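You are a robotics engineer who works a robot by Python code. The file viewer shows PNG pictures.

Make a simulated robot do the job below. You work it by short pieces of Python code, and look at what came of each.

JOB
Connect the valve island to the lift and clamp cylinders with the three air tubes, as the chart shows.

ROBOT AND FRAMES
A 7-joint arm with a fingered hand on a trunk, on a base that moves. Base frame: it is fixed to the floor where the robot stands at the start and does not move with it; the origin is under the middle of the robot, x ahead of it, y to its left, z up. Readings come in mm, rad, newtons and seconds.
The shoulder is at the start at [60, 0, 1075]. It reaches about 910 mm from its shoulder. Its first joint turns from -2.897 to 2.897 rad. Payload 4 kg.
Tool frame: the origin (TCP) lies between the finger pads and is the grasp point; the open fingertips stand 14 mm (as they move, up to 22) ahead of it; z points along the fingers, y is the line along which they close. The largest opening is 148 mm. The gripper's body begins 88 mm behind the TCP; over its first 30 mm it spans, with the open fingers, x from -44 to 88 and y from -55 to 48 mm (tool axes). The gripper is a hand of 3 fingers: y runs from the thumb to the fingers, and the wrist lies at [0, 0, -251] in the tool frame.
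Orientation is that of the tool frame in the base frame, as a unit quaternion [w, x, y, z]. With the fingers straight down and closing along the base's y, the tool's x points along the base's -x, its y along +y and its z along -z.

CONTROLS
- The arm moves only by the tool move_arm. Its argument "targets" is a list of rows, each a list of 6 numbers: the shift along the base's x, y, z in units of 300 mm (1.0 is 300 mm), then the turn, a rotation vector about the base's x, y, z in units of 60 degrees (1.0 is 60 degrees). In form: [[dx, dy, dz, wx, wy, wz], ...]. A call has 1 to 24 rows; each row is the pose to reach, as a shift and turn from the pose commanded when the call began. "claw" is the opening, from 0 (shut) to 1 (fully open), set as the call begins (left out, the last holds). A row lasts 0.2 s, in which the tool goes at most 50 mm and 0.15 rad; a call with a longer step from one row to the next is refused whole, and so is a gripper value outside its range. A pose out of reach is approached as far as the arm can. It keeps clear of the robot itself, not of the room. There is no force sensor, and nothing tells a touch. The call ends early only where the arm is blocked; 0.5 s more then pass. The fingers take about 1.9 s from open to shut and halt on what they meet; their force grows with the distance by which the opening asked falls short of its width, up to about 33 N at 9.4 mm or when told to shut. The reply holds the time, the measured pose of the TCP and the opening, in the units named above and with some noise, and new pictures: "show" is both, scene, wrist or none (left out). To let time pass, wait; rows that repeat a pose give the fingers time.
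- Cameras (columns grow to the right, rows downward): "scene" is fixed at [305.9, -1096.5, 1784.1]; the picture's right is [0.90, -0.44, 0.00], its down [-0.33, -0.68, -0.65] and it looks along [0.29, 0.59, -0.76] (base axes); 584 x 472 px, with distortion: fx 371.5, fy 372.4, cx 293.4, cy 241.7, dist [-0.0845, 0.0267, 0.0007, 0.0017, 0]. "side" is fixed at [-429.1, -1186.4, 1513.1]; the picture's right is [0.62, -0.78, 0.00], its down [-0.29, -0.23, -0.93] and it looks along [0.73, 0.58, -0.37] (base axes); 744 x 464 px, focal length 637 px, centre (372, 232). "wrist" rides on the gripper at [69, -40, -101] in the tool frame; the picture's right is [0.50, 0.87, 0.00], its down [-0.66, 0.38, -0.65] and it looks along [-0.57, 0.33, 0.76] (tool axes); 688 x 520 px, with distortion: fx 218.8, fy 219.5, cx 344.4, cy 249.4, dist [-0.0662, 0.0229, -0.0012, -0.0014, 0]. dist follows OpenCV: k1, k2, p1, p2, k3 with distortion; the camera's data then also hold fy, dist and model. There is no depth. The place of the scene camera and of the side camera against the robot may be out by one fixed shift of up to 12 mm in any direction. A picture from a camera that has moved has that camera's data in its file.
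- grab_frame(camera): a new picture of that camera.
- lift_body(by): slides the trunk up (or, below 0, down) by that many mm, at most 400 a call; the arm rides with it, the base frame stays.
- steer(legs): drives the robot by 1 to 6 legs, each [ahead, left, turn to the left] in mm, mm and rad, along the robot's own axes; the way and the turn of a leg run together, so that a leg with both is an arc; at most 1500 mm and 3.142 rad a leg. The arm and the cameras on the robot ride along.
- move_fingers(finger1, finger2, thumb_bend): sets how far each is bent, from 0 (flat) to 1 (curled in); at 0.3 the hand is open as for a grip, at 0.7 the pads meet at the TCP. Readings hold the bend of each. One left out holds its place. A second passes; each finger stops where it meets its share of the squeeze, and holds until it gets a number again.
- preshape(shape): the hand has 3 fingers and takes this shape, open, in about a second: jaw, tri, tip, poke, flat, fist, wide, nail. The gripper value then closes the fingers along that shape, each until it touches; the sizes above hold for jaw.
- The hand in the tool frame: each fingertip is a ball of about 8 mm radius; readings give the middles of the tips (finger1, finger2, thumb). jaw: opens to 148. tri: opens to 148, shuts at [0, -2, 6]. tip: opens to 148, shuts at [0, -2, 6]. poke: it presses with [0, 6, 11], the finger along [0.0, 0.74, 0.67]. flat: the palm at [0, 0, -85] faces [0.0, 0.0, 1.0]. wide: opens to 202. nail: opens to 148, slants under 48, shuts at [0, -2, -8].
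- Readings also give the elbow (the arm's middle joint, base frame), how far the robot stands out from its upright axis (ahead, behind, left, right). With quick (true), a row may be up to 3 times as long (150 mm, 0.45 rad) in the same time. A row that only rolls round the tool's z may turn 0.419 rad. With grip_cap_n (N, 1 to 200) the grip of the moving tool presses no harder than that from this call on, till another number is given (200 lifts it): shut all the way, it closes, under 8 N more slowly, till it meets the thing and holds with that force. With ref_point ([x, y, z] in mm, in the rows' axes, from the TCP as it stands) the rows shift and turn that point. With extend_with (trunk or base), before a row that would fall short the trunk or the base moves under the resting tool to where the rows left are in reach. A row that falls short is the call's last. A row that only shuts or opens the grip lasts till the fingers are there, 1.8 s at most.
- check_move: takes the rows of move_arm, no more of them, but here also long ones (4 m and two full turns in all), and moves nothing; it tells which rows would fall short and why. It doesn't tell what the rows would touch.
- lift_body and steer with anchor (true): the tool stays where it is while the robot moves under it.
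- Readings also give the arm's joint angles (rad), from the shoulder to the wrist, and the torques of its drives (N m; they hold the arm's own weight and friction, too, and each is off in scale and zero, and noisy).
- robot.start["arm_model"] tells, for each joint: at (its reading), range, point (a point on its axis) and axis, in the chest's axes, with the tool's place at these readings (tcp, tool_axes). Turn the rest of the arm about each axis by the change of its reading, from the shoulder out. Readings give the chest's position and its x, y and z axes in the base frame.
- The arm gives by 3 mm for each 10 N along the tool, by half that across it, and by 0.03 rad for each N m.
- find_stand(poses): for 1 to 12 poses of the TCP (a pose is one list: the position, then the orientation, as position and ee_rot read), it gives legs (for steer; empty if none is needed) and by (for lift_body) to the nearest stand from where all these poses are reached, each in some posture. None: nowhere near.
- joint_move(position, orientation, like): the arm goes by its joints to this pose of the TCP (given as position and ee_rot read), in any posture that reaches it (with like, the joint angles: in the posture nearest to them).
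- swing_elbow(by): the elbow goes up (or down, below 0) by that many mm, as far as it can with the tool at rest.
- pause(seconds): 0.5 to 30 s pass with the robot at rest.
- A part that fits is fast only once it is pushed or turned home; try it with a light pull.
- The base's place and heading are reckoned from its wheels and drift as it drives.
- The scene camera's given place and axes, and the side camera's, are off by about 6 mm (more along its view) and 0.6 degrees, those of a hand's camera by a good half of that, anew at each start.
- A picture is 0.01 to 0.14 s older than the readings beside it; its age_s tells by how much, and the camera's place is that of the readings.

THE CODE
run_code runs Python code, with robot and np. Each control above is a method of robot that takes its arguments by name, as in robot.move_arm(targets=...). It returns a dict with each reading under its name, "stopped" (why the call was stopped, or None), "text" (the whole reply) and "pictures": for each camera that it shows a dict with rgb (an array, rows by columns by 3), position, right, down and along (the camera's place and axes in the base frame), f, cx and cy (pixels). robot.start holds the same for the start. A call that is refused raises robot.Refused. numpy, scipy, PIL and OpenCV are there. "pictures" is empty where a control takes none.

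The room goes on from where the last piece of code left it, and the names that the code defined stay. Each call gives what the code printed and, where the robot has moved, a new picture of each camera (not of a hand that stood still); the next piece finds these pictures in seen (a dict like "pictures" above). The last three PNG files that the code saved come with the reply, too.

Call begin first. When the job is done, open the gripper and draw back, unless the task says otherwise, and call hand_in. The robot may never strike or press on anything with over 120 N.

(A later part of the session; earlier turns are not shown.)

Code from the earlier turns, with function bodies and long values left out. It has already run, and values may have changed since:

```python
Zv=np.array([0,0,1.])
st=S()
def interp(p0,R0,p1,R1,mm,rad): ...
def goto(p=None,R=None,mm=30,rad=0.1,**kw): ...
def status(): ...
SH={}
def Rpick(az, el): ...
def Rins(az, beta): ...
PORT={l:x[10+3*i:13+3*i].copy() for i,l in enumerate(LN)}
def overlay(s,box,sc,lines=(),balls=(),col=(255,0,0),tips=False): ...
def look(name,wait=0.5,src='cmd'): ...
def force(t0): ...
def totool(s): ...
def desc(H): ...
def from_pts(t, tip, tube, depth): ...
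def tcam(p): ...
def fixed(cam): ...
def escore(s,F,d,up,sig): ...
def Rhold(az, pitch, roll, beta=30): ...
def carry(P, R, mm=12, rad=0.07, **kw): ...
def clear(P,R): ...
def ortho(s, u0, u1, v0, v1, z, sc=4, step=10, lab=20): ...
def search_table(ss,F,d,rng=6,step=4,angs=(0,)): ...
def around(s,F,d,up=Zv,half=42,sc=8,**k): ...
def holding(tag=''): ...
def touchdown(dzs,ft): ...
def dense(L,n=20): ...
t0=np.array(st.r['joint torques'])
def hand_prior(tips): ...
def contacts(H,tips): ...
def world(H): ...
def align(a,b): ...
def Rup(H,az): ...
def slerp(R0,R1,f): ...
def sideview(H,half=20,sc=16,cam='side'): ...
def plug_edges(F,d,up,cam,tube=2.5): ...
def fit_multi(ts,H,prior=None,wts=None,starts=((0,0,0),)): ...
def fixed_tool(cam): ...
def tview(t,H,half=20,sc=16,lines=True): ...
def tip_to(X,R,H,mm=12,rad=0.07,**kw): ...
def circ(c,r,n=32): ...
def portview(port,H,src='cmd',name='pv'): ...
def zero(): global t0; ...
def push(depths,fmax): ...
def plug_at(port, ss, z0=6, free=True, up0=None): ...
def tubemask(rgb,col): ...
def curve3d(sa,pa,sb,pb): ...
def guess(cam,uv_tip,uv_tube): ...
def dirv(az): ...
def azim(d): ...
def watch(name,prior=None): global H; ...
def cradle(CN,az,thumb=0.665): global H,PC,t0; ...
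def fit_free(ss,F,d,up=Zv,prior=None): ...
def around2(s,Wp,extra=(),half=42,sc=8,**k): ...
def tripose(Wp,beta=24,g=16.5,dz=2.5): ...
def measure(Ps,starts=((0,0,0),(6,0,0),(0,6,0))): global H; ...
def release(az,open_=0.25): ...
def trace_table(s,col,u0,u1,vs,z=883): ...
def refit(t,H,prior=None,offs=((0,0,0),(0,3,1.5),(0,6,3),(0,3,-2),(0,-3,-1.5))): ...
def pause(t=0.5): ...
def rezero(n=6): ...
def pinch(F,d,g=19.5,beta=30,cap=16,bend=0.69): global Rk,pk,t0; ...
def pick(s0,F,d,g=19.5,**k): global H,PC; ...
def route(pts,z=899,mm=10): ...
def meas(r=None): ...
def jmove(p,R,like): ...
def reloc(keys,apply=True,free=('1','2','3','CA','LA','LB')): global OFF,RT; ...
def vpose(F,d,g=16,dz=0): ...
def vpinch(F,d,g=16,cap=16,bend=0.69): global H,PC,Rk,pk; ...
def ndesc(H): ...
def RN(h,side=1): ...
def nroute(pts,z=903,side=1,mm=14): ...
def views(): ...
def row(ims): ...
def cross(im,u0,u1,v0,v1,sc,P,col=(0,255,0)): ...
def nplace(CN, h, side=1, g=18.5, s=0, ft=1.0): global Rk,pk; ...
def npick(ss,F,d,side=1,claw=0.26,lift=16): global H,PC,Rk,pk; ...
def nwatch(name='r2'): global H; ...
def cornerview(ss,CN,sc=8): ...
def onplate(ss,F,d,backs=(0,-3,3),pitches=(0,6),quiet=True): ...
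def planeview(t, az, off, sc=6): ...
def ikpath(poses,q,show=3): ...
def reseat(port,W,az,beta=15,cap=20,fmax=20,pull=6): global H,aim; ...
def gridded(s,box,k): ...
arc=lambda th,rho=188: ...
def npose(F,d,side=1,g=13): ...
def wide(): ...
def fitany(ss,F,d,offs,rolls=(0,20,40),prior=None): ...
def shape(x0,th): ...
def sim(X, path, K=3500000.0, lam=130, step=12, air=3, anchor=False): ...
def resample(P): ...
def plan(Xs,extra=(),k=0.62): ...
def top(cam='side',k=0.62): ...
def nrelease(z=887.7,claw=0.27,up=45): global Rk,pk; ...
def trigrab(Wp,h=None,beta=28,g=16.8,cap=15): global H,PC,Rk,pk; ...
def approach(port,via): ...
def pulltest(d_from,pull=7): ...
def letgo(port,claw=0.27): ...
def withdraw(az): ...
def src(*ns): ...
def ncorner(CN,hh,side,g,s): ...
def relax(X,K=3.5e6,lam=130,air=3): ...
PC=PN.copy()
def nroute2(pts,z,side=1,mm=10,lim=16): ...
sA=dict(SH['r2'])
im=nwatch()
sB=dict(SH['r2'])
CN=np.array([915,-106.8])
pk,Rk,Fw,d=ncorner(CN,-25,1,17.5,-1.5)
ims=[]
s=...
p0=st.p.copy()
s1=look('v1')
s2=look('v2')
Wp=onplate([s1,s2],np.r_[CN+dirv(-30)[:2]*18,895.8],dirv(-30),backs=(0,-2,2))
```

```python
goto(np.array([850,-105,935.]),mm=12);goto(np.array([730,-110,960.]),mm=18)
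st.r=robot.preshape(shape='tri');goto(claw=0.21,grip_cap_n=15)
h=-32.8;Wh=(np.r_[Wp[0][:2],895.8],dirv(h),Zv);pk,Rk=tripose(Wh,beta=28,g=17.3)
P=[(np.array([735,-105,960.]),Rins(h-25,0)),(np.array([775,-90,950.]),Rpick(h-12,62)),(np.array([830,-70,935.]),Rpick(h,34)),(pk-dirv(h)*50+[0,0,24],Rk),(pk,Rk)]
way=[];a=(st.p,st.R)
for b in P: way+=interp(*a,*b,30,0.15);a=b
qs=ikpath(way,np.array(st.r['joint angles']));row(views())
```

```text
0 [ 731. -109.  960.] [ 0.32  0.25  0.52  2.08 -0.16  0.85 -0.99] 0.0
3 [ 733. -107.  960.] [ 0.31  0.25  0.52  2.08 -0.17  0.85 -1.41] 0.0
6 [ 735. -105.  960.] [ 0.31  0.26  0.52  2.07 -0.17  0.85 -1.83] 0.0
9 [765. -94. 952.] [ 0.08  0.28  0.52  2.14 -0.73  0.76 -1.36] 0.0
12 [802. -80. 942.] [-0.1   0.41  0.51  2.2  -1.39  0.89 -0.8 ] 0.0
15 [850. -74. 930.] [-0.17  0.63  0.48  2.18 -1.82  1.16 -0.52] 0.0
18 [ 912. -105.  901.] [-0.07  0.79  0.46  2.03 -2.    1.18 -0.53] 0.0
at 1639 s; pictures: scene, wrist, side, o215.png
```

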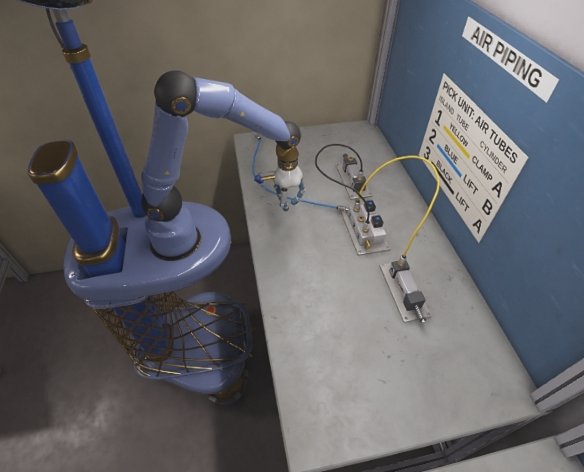

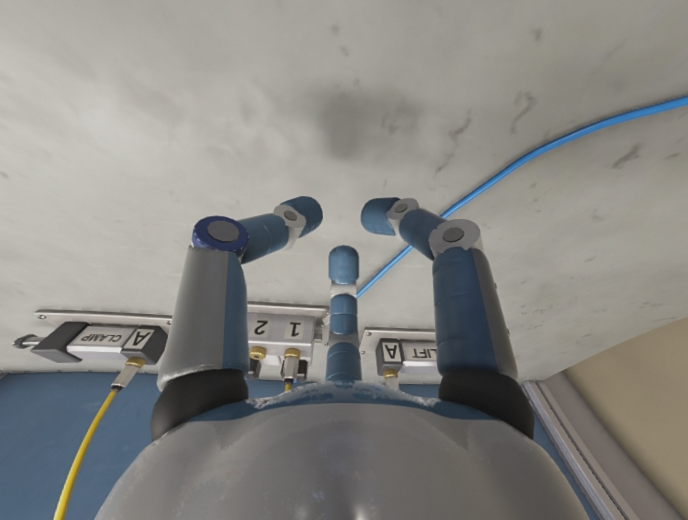

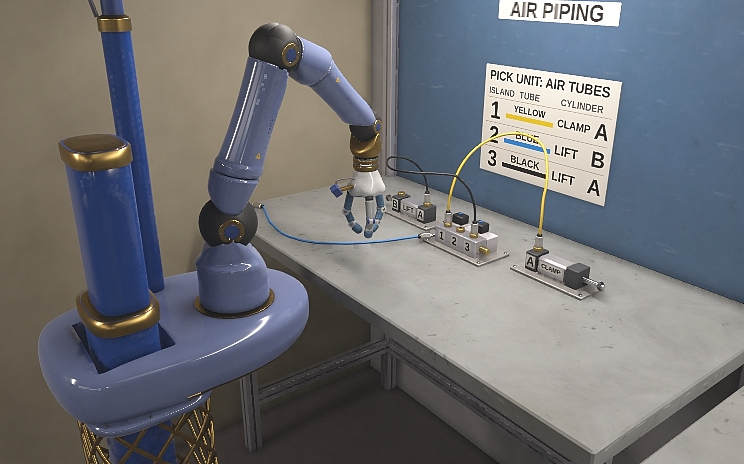

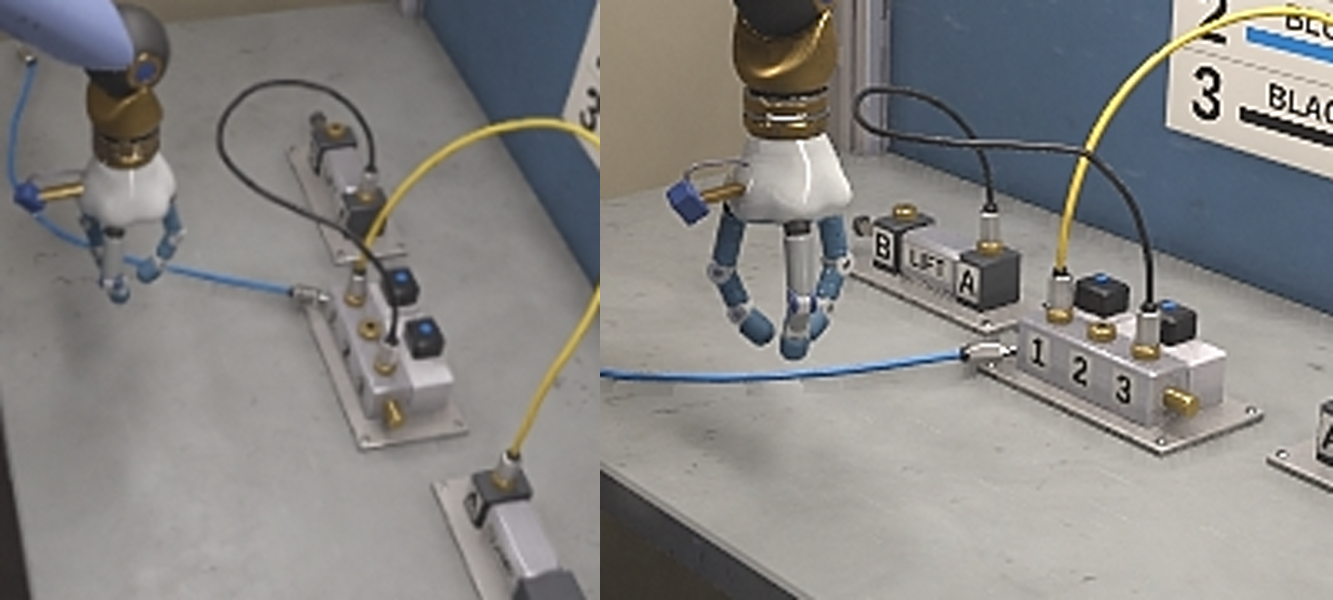

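```python
for p,R in P[:4]: goto(p,R,mm=20,rad=0.11)
s1=look('v1');goto(pk-dirv(h)*20+[0,0,12],Rk,mm=8);s2=look('v2');status()
Wp=onplate([s1,s2],Wp[0],Wp[1],backs=(0,-2,2))
row([around(s1,*Wp),around(s2,*Wp),views()[1]])
```

```text
t 1648.0 p [892.9 -93.2 915.7] err [-2.1  0.6  2.6] rot err deg [-0.09 -0.4   0.24] 
 q [-0.244, 0.7, 0.3, 2.077, -1.916, 1.094, -0.48] elbow [ 595.  -92. 1311.] 
 open 30.5 [0.61, 0.62, 0.62] [[20.0, 12.3, 5.9], [-19.2, 11.1, 6.2], [-0.1, -23.7, 5.5]]
9.74 [ 929.7 -115.1  896.1] [ 0.862 -0.507  0.014] [0.05 0.11 0.99] az -30.5
9.73 [ 930.  -115.   895.9] [ 0.866 -0.506  0.013] [0.04 0.1  0.99] az -30.3
9.73 [ 929.4 -114.9  895.8] [ 0.868 -0.504 -0.004] [0.07 0.11 0.99] az -30.1
apex behind face 16.9 left of axis -0.3
at 1648 s; pictures: scene, wrist, side, o216.png
```

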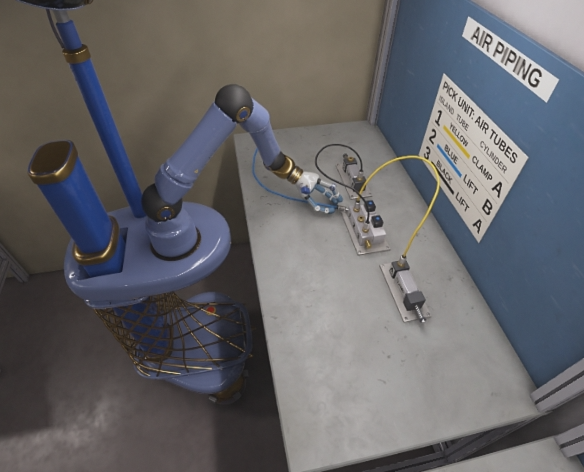

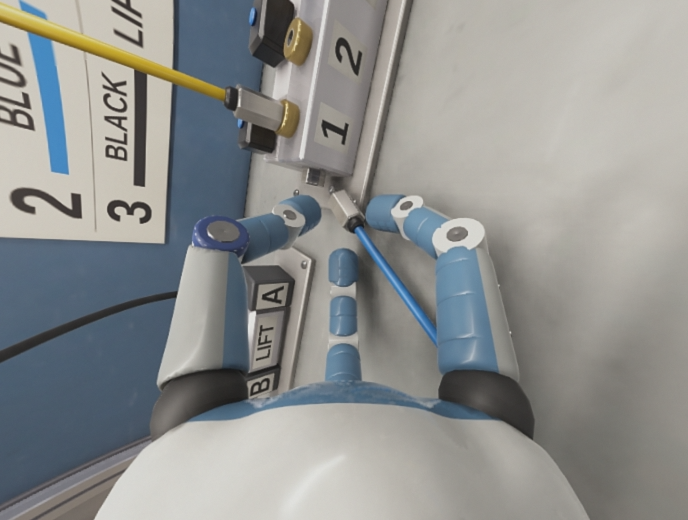

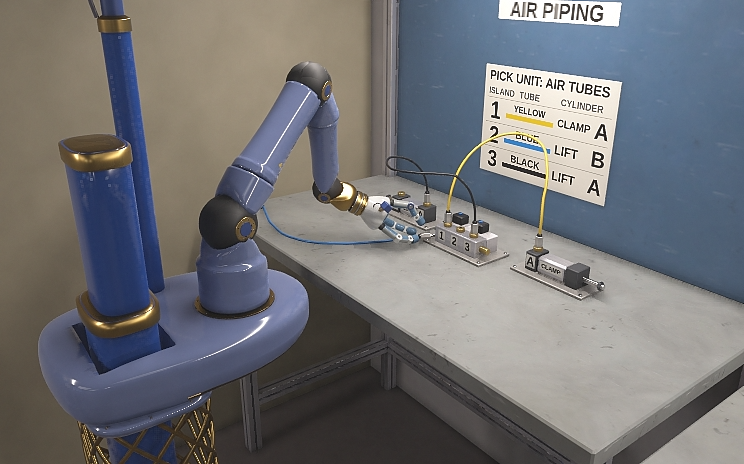

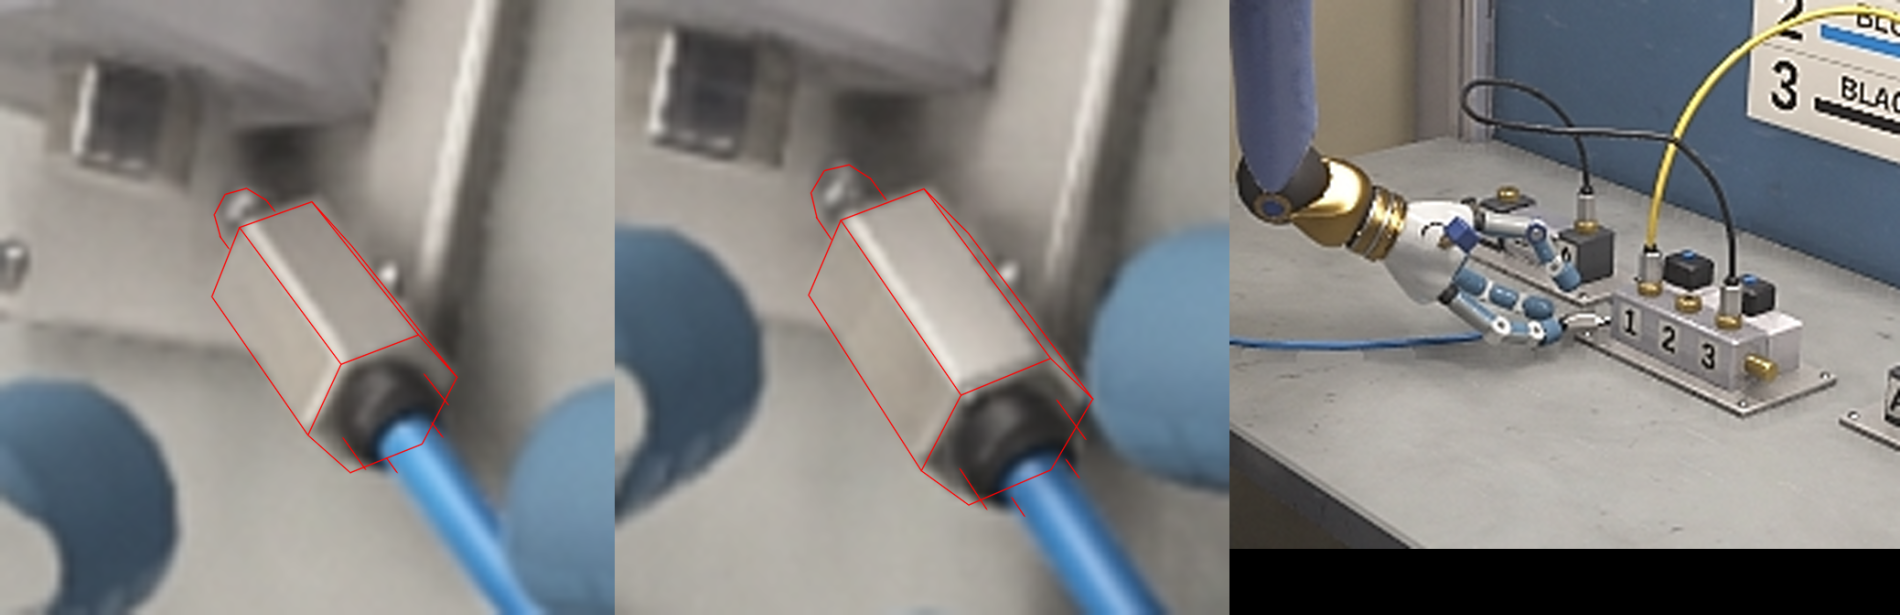

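```python
h=-30.5
ims=trigrab(Wp,h,g=16.5)
if ims: row(ims)
```

```text
7 [-0.6  0.1  0.2]; 5 [-0.  -0.  -0.2]; 4 [-0.3  0.1  0. ]; 3 [-0.4  0.1  0.1]; 2 [-0.3 -0.  -0.1]; 1 [ 0.2 -0.1 -0.2]; 0 [ 0.1 -0.  -0.2]; -1 [-0.5  0.1  1.3]; 
[ 0.3 -0.5  1. ] [[13.7, 7.5, 6.0], [-11.8, 6.8, 6.3], [-0.4, -12.2, 5.6]]
r4 score 7.1 F [ 3.7 -4.4 24. ] d [ 0.113 -0.367  0.923] beta 21.7 side 6.5 tip [ 5.4 -9.8 37.4] [(13.1, -19.9), (13.7, -22.3), (14.2, -14.7)] [[13.7, 7.5, 6.0], [-11.8, 6.8, 6.3], [-0.4, -12.2, 5.6]]
r5 score 6.8 F [ 3.1 -3.8 24.5] d [ 0.087 -0.35   0.933] beta 20.6 side 5.0 tip [ 4.3 -8.8 38.1] [(13.1, -20.3), (13.5, -22.7), (13.8, -16.5)] [[13.7, 7.5, 6.0], [-11.9, 7.0, 5.6], [-0.7, -10.8, 4.5]]
at 1663 s; pictures: scene, wrist, side, o217.png
```

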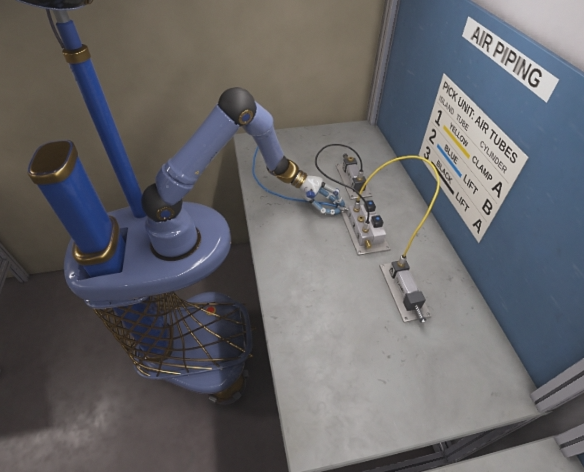

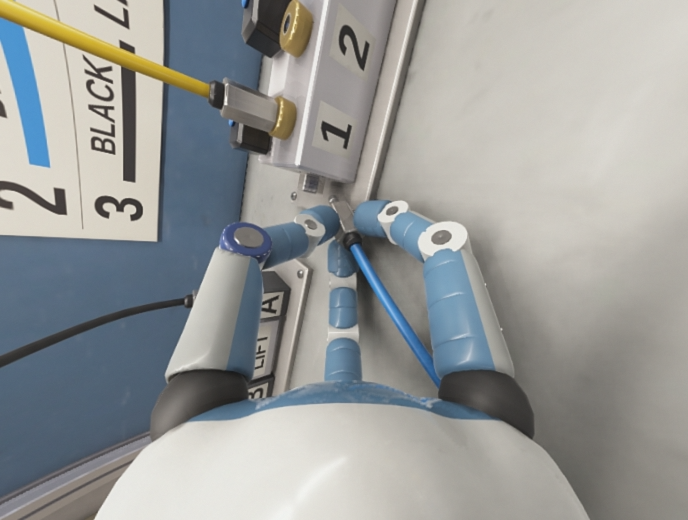

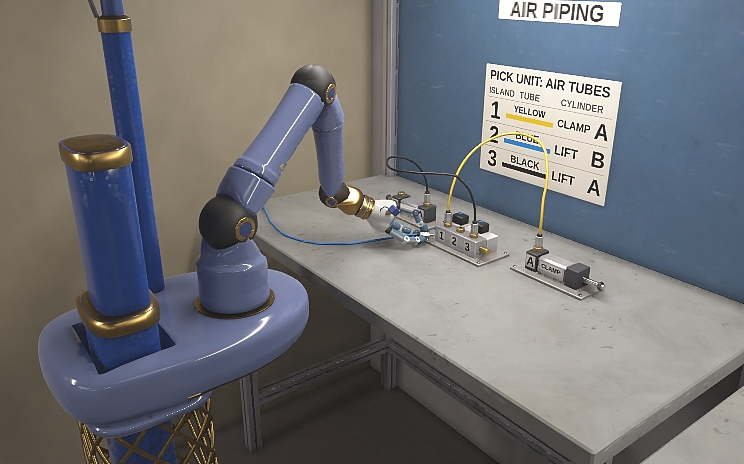

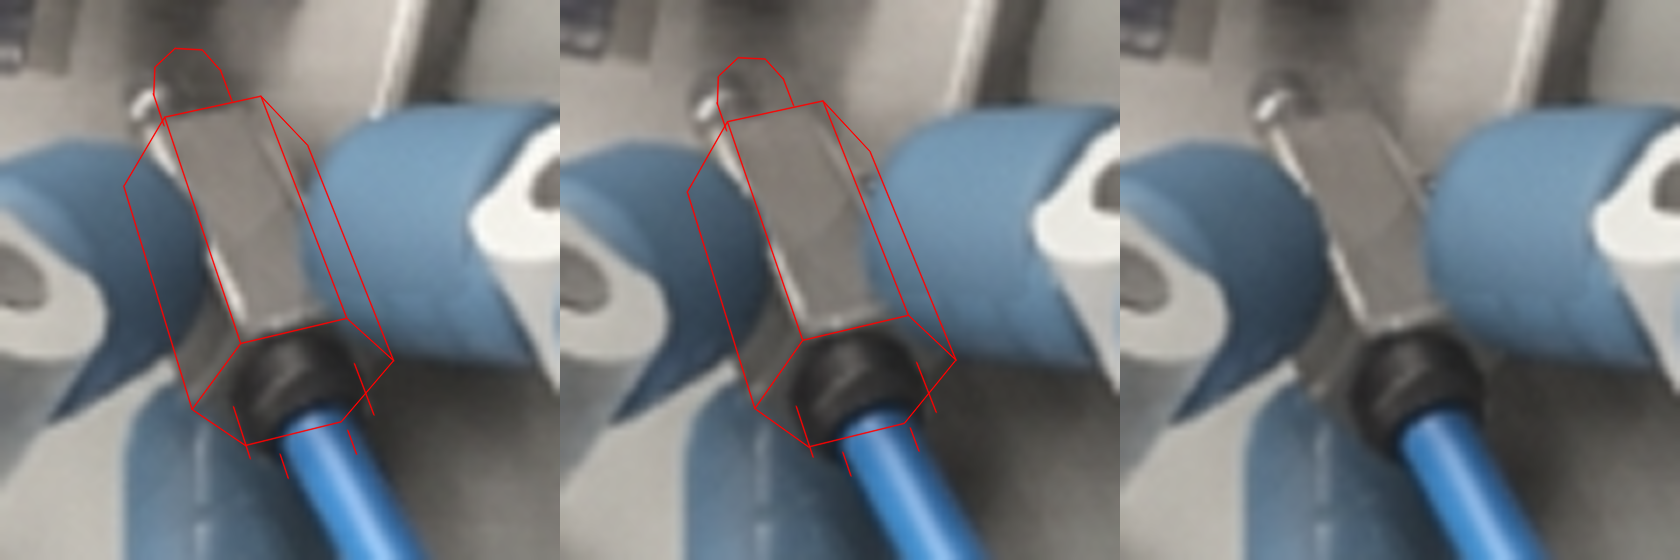

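```python
H=(np.array([1,-3.8,24.]),np.array([0,-.38,.925]),np.array([0,-1.,0]))
P0=st.p+st.R@PC
PP=[(P0-dirv(h)*25+[0,0,8],st.R),((850,-130,925),Rpick(-36,30)),((800,-220,950),Rpick(-45,38)),((770,-240,1000),Rpick(-55,65)),((755,-210,1050),Rins(-75,5))]
way=[];a=(st.p,st.R)
for P_,R_ in PP:
    b=(np.array(P_,float)-R_@PC,R_);way+=interp(*a,*b,30,0.15);a=b
qs=ikpath(way,np.array(st.r['joint angles']),4)
for P_,R_ in PP:
    carry(P_,R_,mm=11);print(st.r['fingertips'])
im=watch('r5','3');row([im,top('side')]);row(wide())
```

```text
0 [887. -90. 912.] [-0.27  0.68  0.28  2.13 -1.95  1.08 -0.44] 0.0
4 [ 822. -173.  943.] [-0.14  0.44  0.28  2.34 -1.79  0.96 -0.48] 0.0
8 [ 784. -228.  981.] [ 0.09  0.17  0.27  2.29 -1.18  0.66 -1.14] 0.0
12 [ 764. -229. 1026.] [ 0.3   0.12  0.27  2.   -0.28  0.91 -1.92] 0.0
15 [ 756. -212. 1056.] [ 0.41  0.18  0.26  1.81  0.04  1.19 -2.  ] 0.0
[[13.9, 8.3, 5.8], [-11.9, 7.0, 5.6], [-0.7, -10.8, 4.5]]
[[13.9, 8.3, 5.8], [-11.9, 7.0, 5.6], [-0.7, -10.8, 4.5]]
[[12.7, 8.2, 5.5], [-11.9, 7.0, 5.6], [-0.7, -10.8, 4.5]]
[[12.7, 8.2, 5.5], [-10.9, 7.0, 6.7], [-0.7, -10.8, 4.5]]
[[12.7, 8.2, 5.5], [-10.9, 7.0, 6.7], [-0.7, -10.8, 4.5]]
r5 score 9.1 F [ 2.1 -4.5 23.3] d [ 0.041 -0.381  0.924] beta 22.4 side 2.4 tip [  2.7 -10.   36.7] [(12.5, -20.9), (12.9, -20.3), (13.2, -15.1)] [[12.7, 8.2, 5.5], [-10.9, 7.0, 6.7], [-0.7, -10.8, 4.5]]
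at 1672 s; pictures: scene, wrist, side, o218.png, o219.png
```

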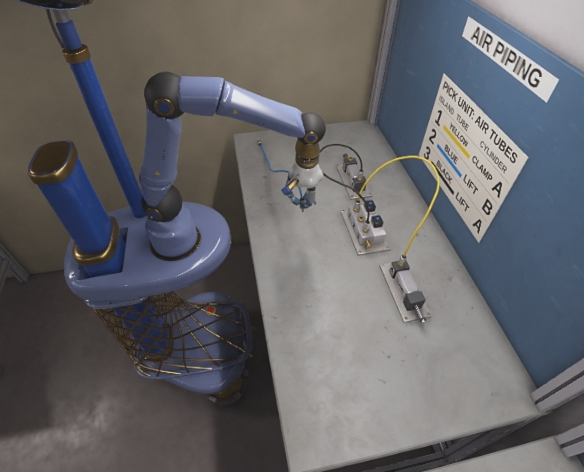

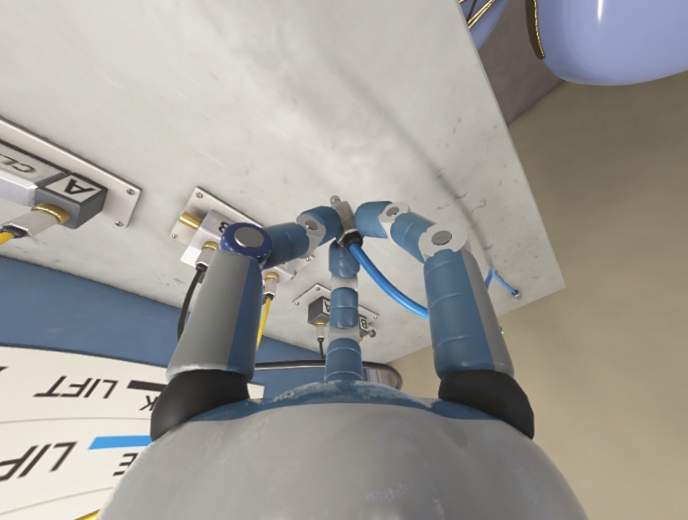

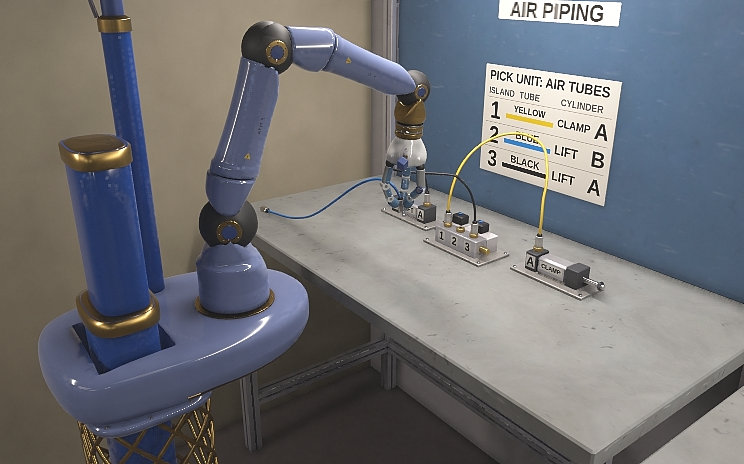

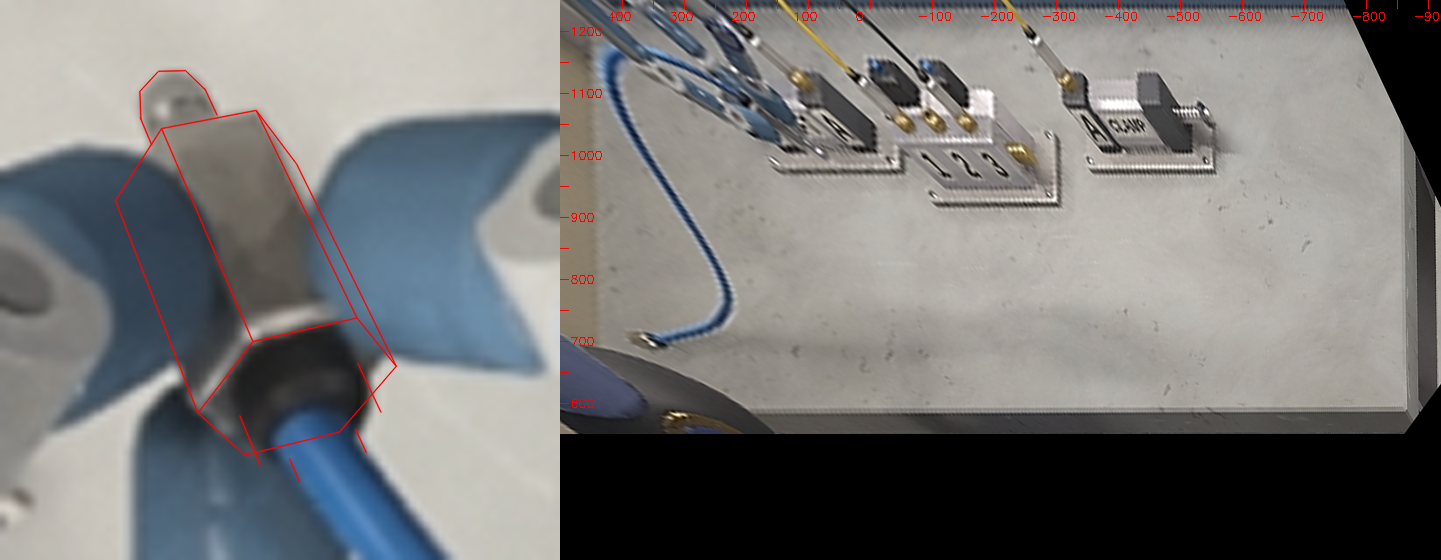

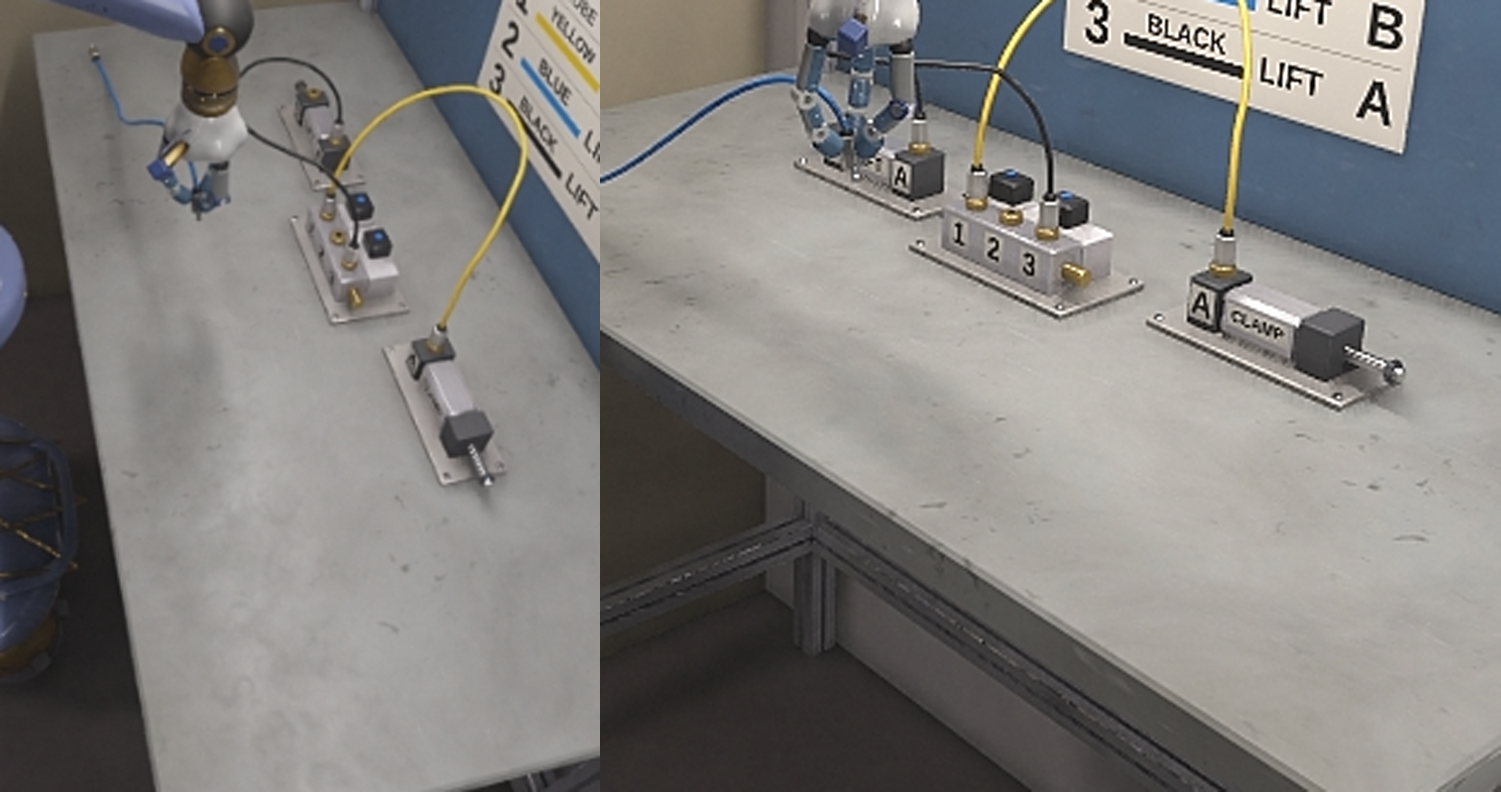

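```python
carry((775,-310,1070),Rins(-78,8));ims=[top('side')]
carry((750,-200,1150),Rins(-85,14));carry((750,-50,1170),Rins(-100,18));ims.append(top('side'));row(ims)
im=watch('r5','3');row([im]+wide())
```

```text
r5 score 9.2 F [ 1.3 -3.4 24.3] d [ 0.002 -0.326  0.945] beta 19.0 side 0.1 tip [ 1.3 -8.1 38. ] [(12.9, -20.9), (13.2, -21.7), (13.6, -16.3)] [[13.4, 7.5, 5.9], [-11.6, 6.7, 4.8], [-0.7, -10.8, 4.5]]
at 1681 s; pictures: scene, wrist, side, o220.png, o221.png
```

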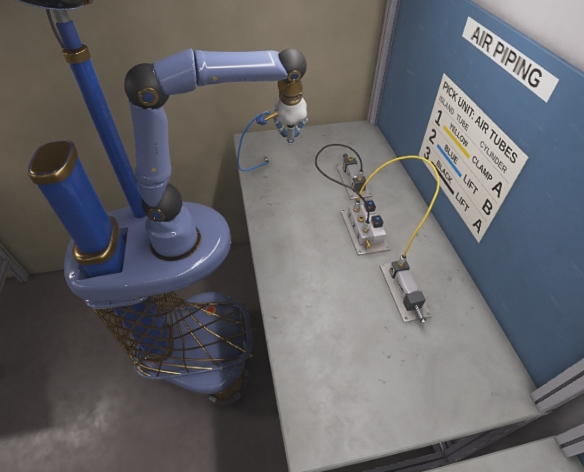

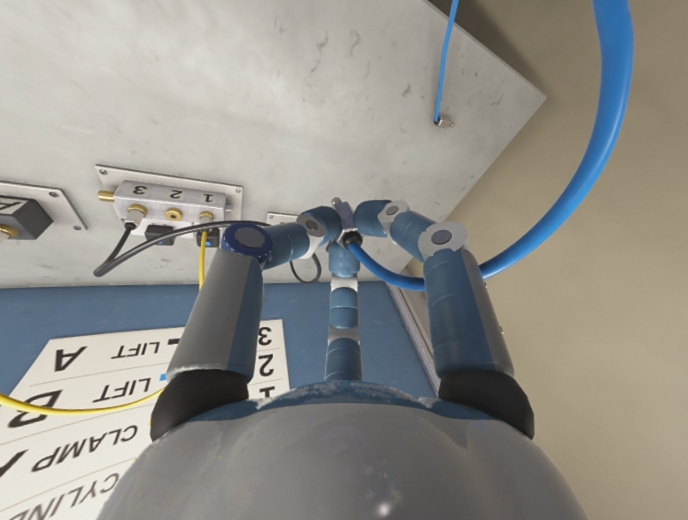

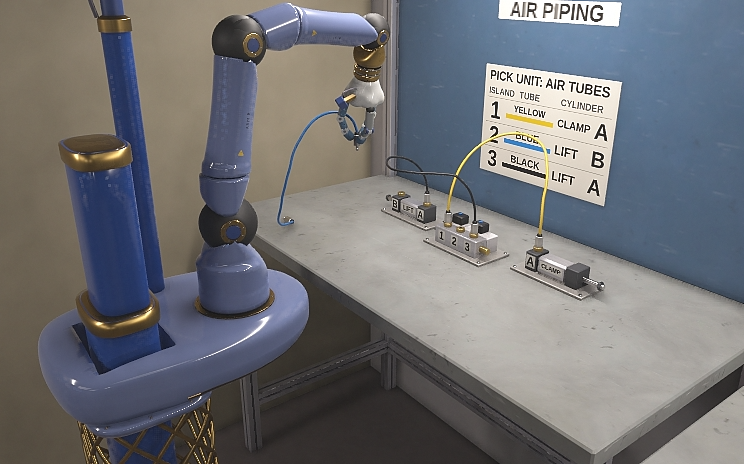

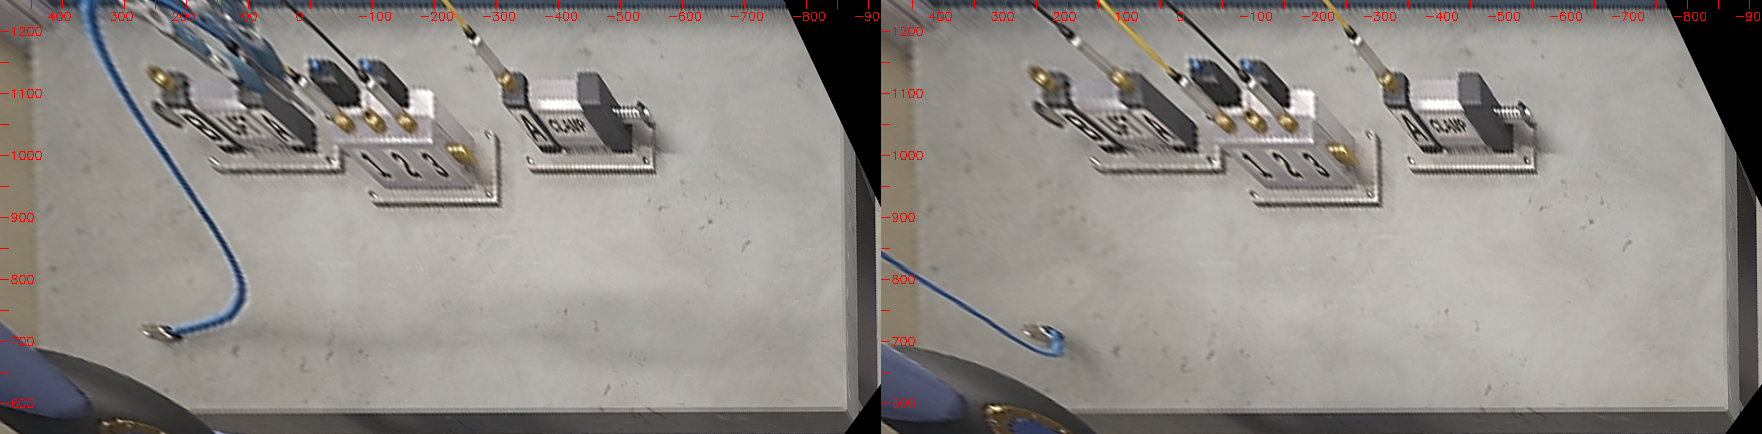

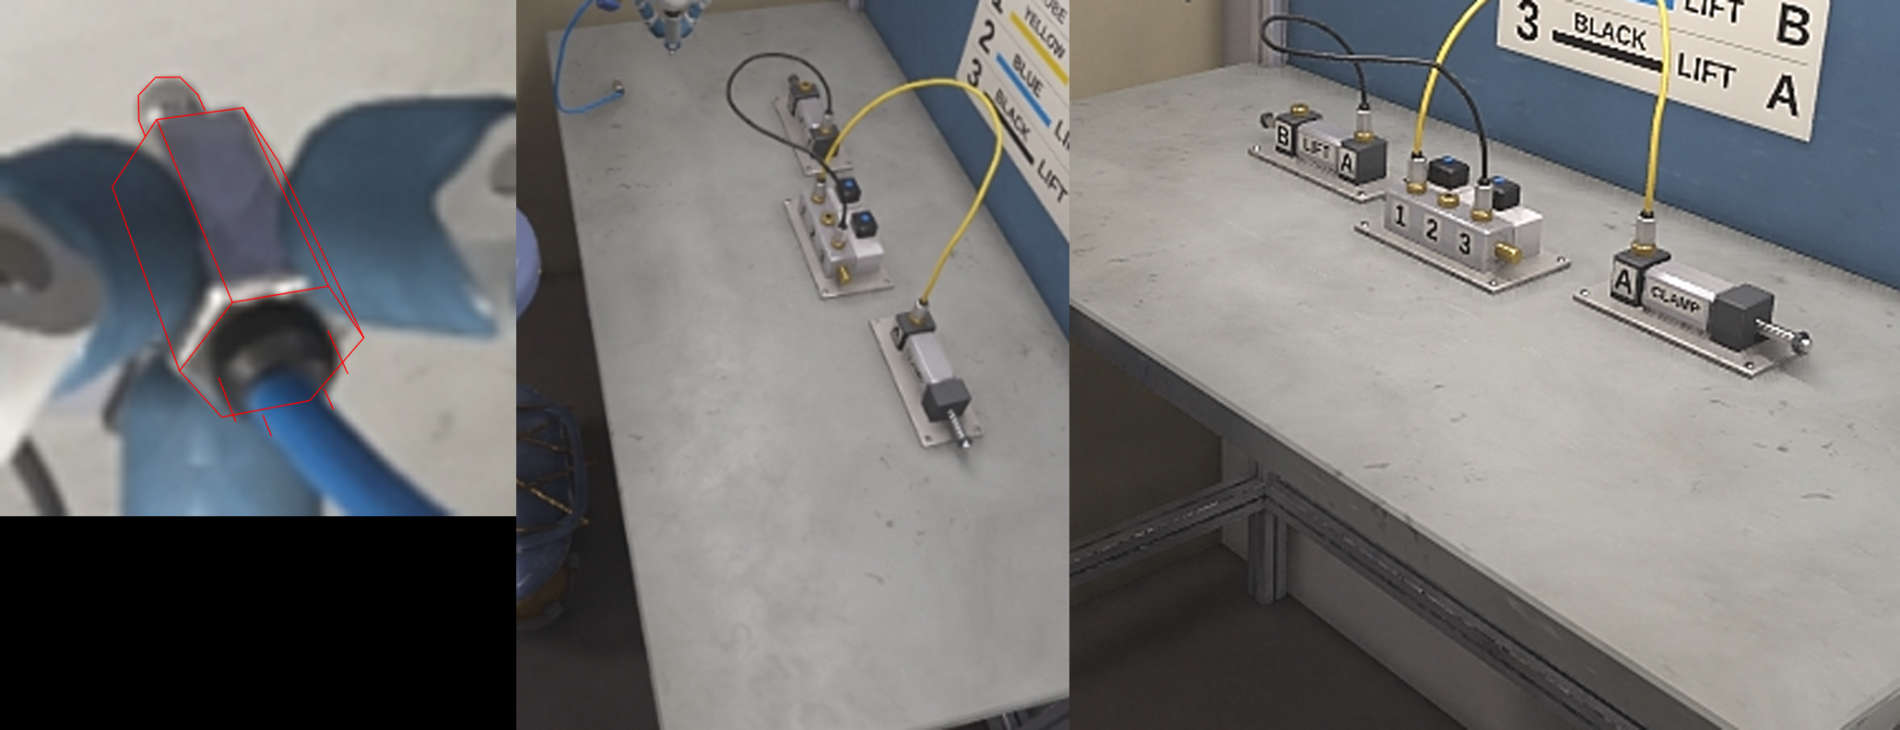

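```python
az=225
carry((850,60,1160),Rup(H,255));print(st.r['fingertips']);carry((920,115,1090),Rup(H,238));print(st.r['fingertips']);carry((940,125,1050),Rup(H,az))
ims=measure([None,(950,120,1030)],starts=((0,0,0),(-6,0,0),(6,0,0),(0,6,0)));print(desc(H));row(ims);status()
```

```text
[[13.4, 7.5, 5.9], [-11.6, 6.7, 4.8], [-0.7, -10.8, 4.5]]
[[13.4, 7.5, 5.9], [-11.6, 6.7, 4.8], [-0.7, -10.8, 4.5]]
   8.24 F [ 1.4 -3.4 24.4] d [ 0.013 -0.317  0.948] beta 18.5 side 0.8 tip [ 1.5 -8.  38.2]
   8.25 F [ 1.6 -3.2 24.5] d [ 0.019 -0.305  0.952] beta 17.7 side 1.1 tip [ 1.8 -7.6 38.3]
   7.94 F [ 2.5 -5.1 24.6] d [ 0.06  -0.381  0.922] beta 22.5 side 3.4 tip [  3.3 -10.6  38. ]
   7.93 F [ 2.4 -5.  24.7] d [ 0.061 -0.382  0.922] beta 22.5 side 3.5 tip [  3.3 -10.6  38.1]
[(13.0, -20.7), (13.2, -22.0), (13.5, -16.8)] [[13.4, 7.5, 5.9], [-11.6, 6.7, 4.8], [-0.7, -10.8, 4.5]]
F [ 1.6 -3.2 24.5] d [ 0.019 -0.305  0.952] beta 17.7 side 1.1 tip [ 1.8 -7.6 38.3]
t 1690.9 p [ 946.2  117.9 1035.7] err [-1.1  0.6  0.7] rot err deg [-0.1   0.24 -0.36] 
 q [-0.265, 0.742, 0.272, 1.051, -0.086, 1.058, -0.318] elbow [ 605.  -86. 1302.] 
 open 12.1 [0.66, 0.68, 0.67] [[13.4, 7.5, 5.9], [-11.6, 6.7, 4.8], [-0.7, -10.8, 4.5]]
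at 1691 s; pictures: scene, wrist, side, o222.png
```

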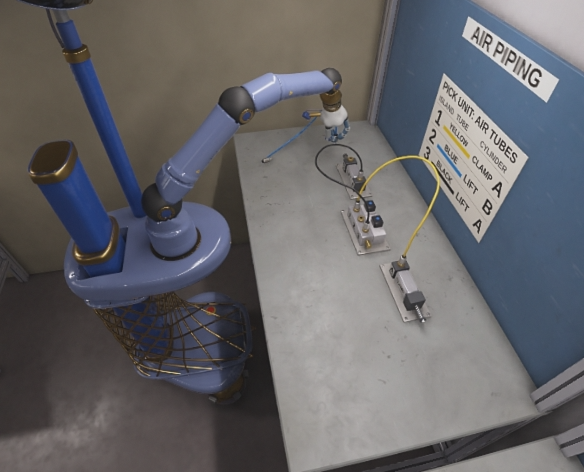

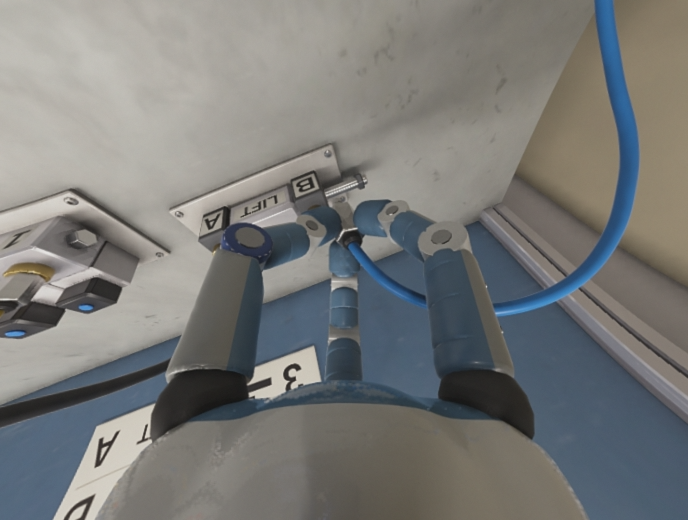

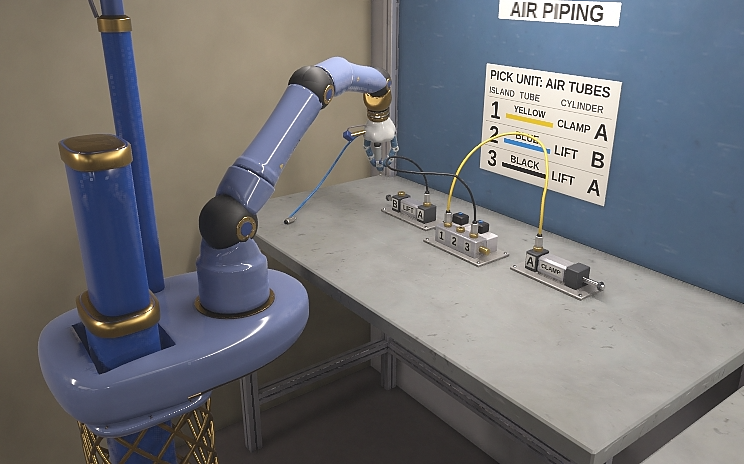

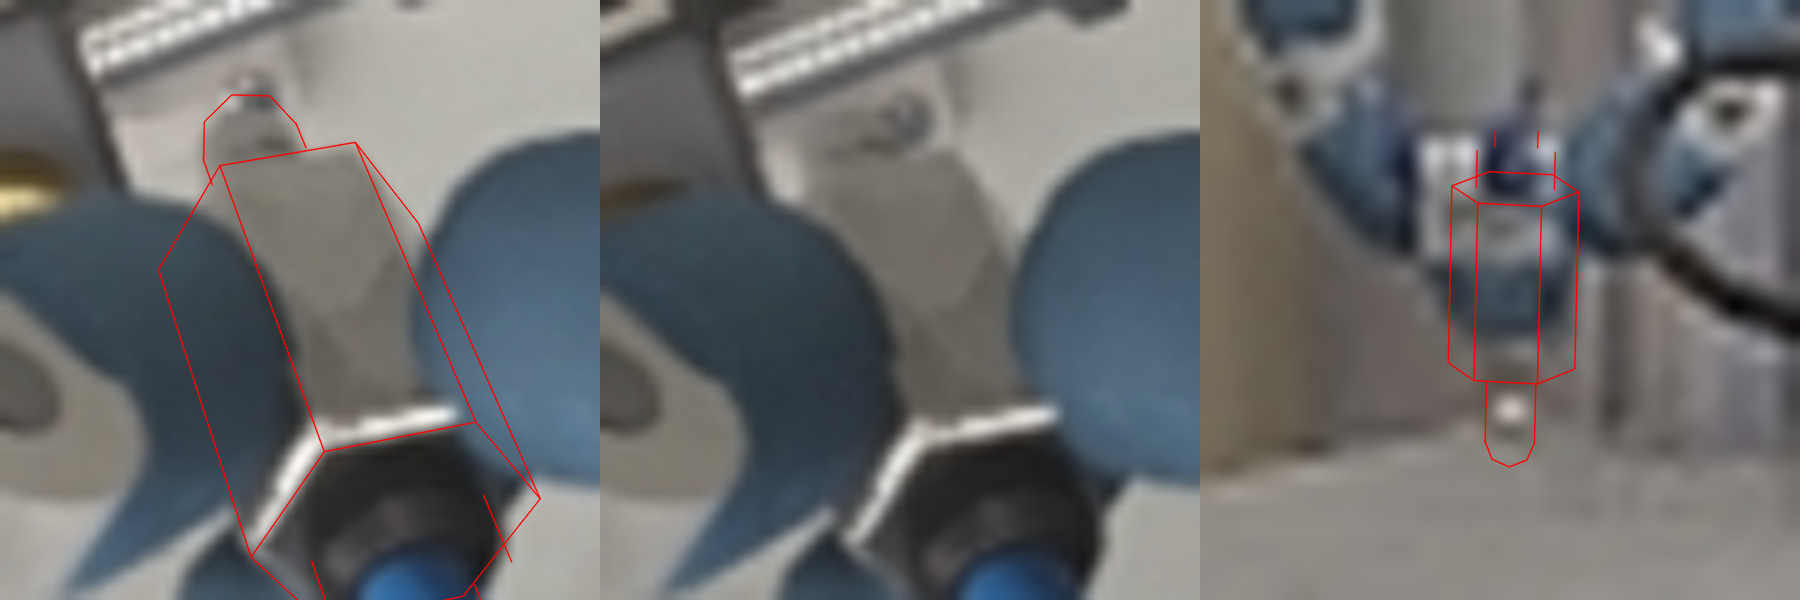

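```python
d_=np.array([0.015,-0.315,0.949]);d_/=np.linalg.norm(d_);H=(np.array([1.4,-3.3,24.0]),d_,H[2])
Ri=Rup(H,az);port='LB'
approach(port,PORT[port]+[-15,5,40])
```

```text
t 1695.3 p [1007.4   97.1  986.7] err [0.  0.6 1.9] rot err deg [ 0.07  0.01 -0.26] 
 q [-0.248, 0.988, 0.255, 0.74, -0.103, 1.127, -0.4] elbow [ 651.  -80. 1232.] 
 open 12.1 [0.66, 0.68, 0.67] [[13.4, 7.5, 5.9], [-11.6, 6.7, 4.8], [-0.7, -10.8, 4.5]]
[[-1.63  1.09  0.99  0.07  0.01 -0.26]
 [ 0.05  0.6   1.89  0.07  0.01 -0.26]]
at 1695 s; pictures: scene, wrist, side, o223.png, o224.png
```

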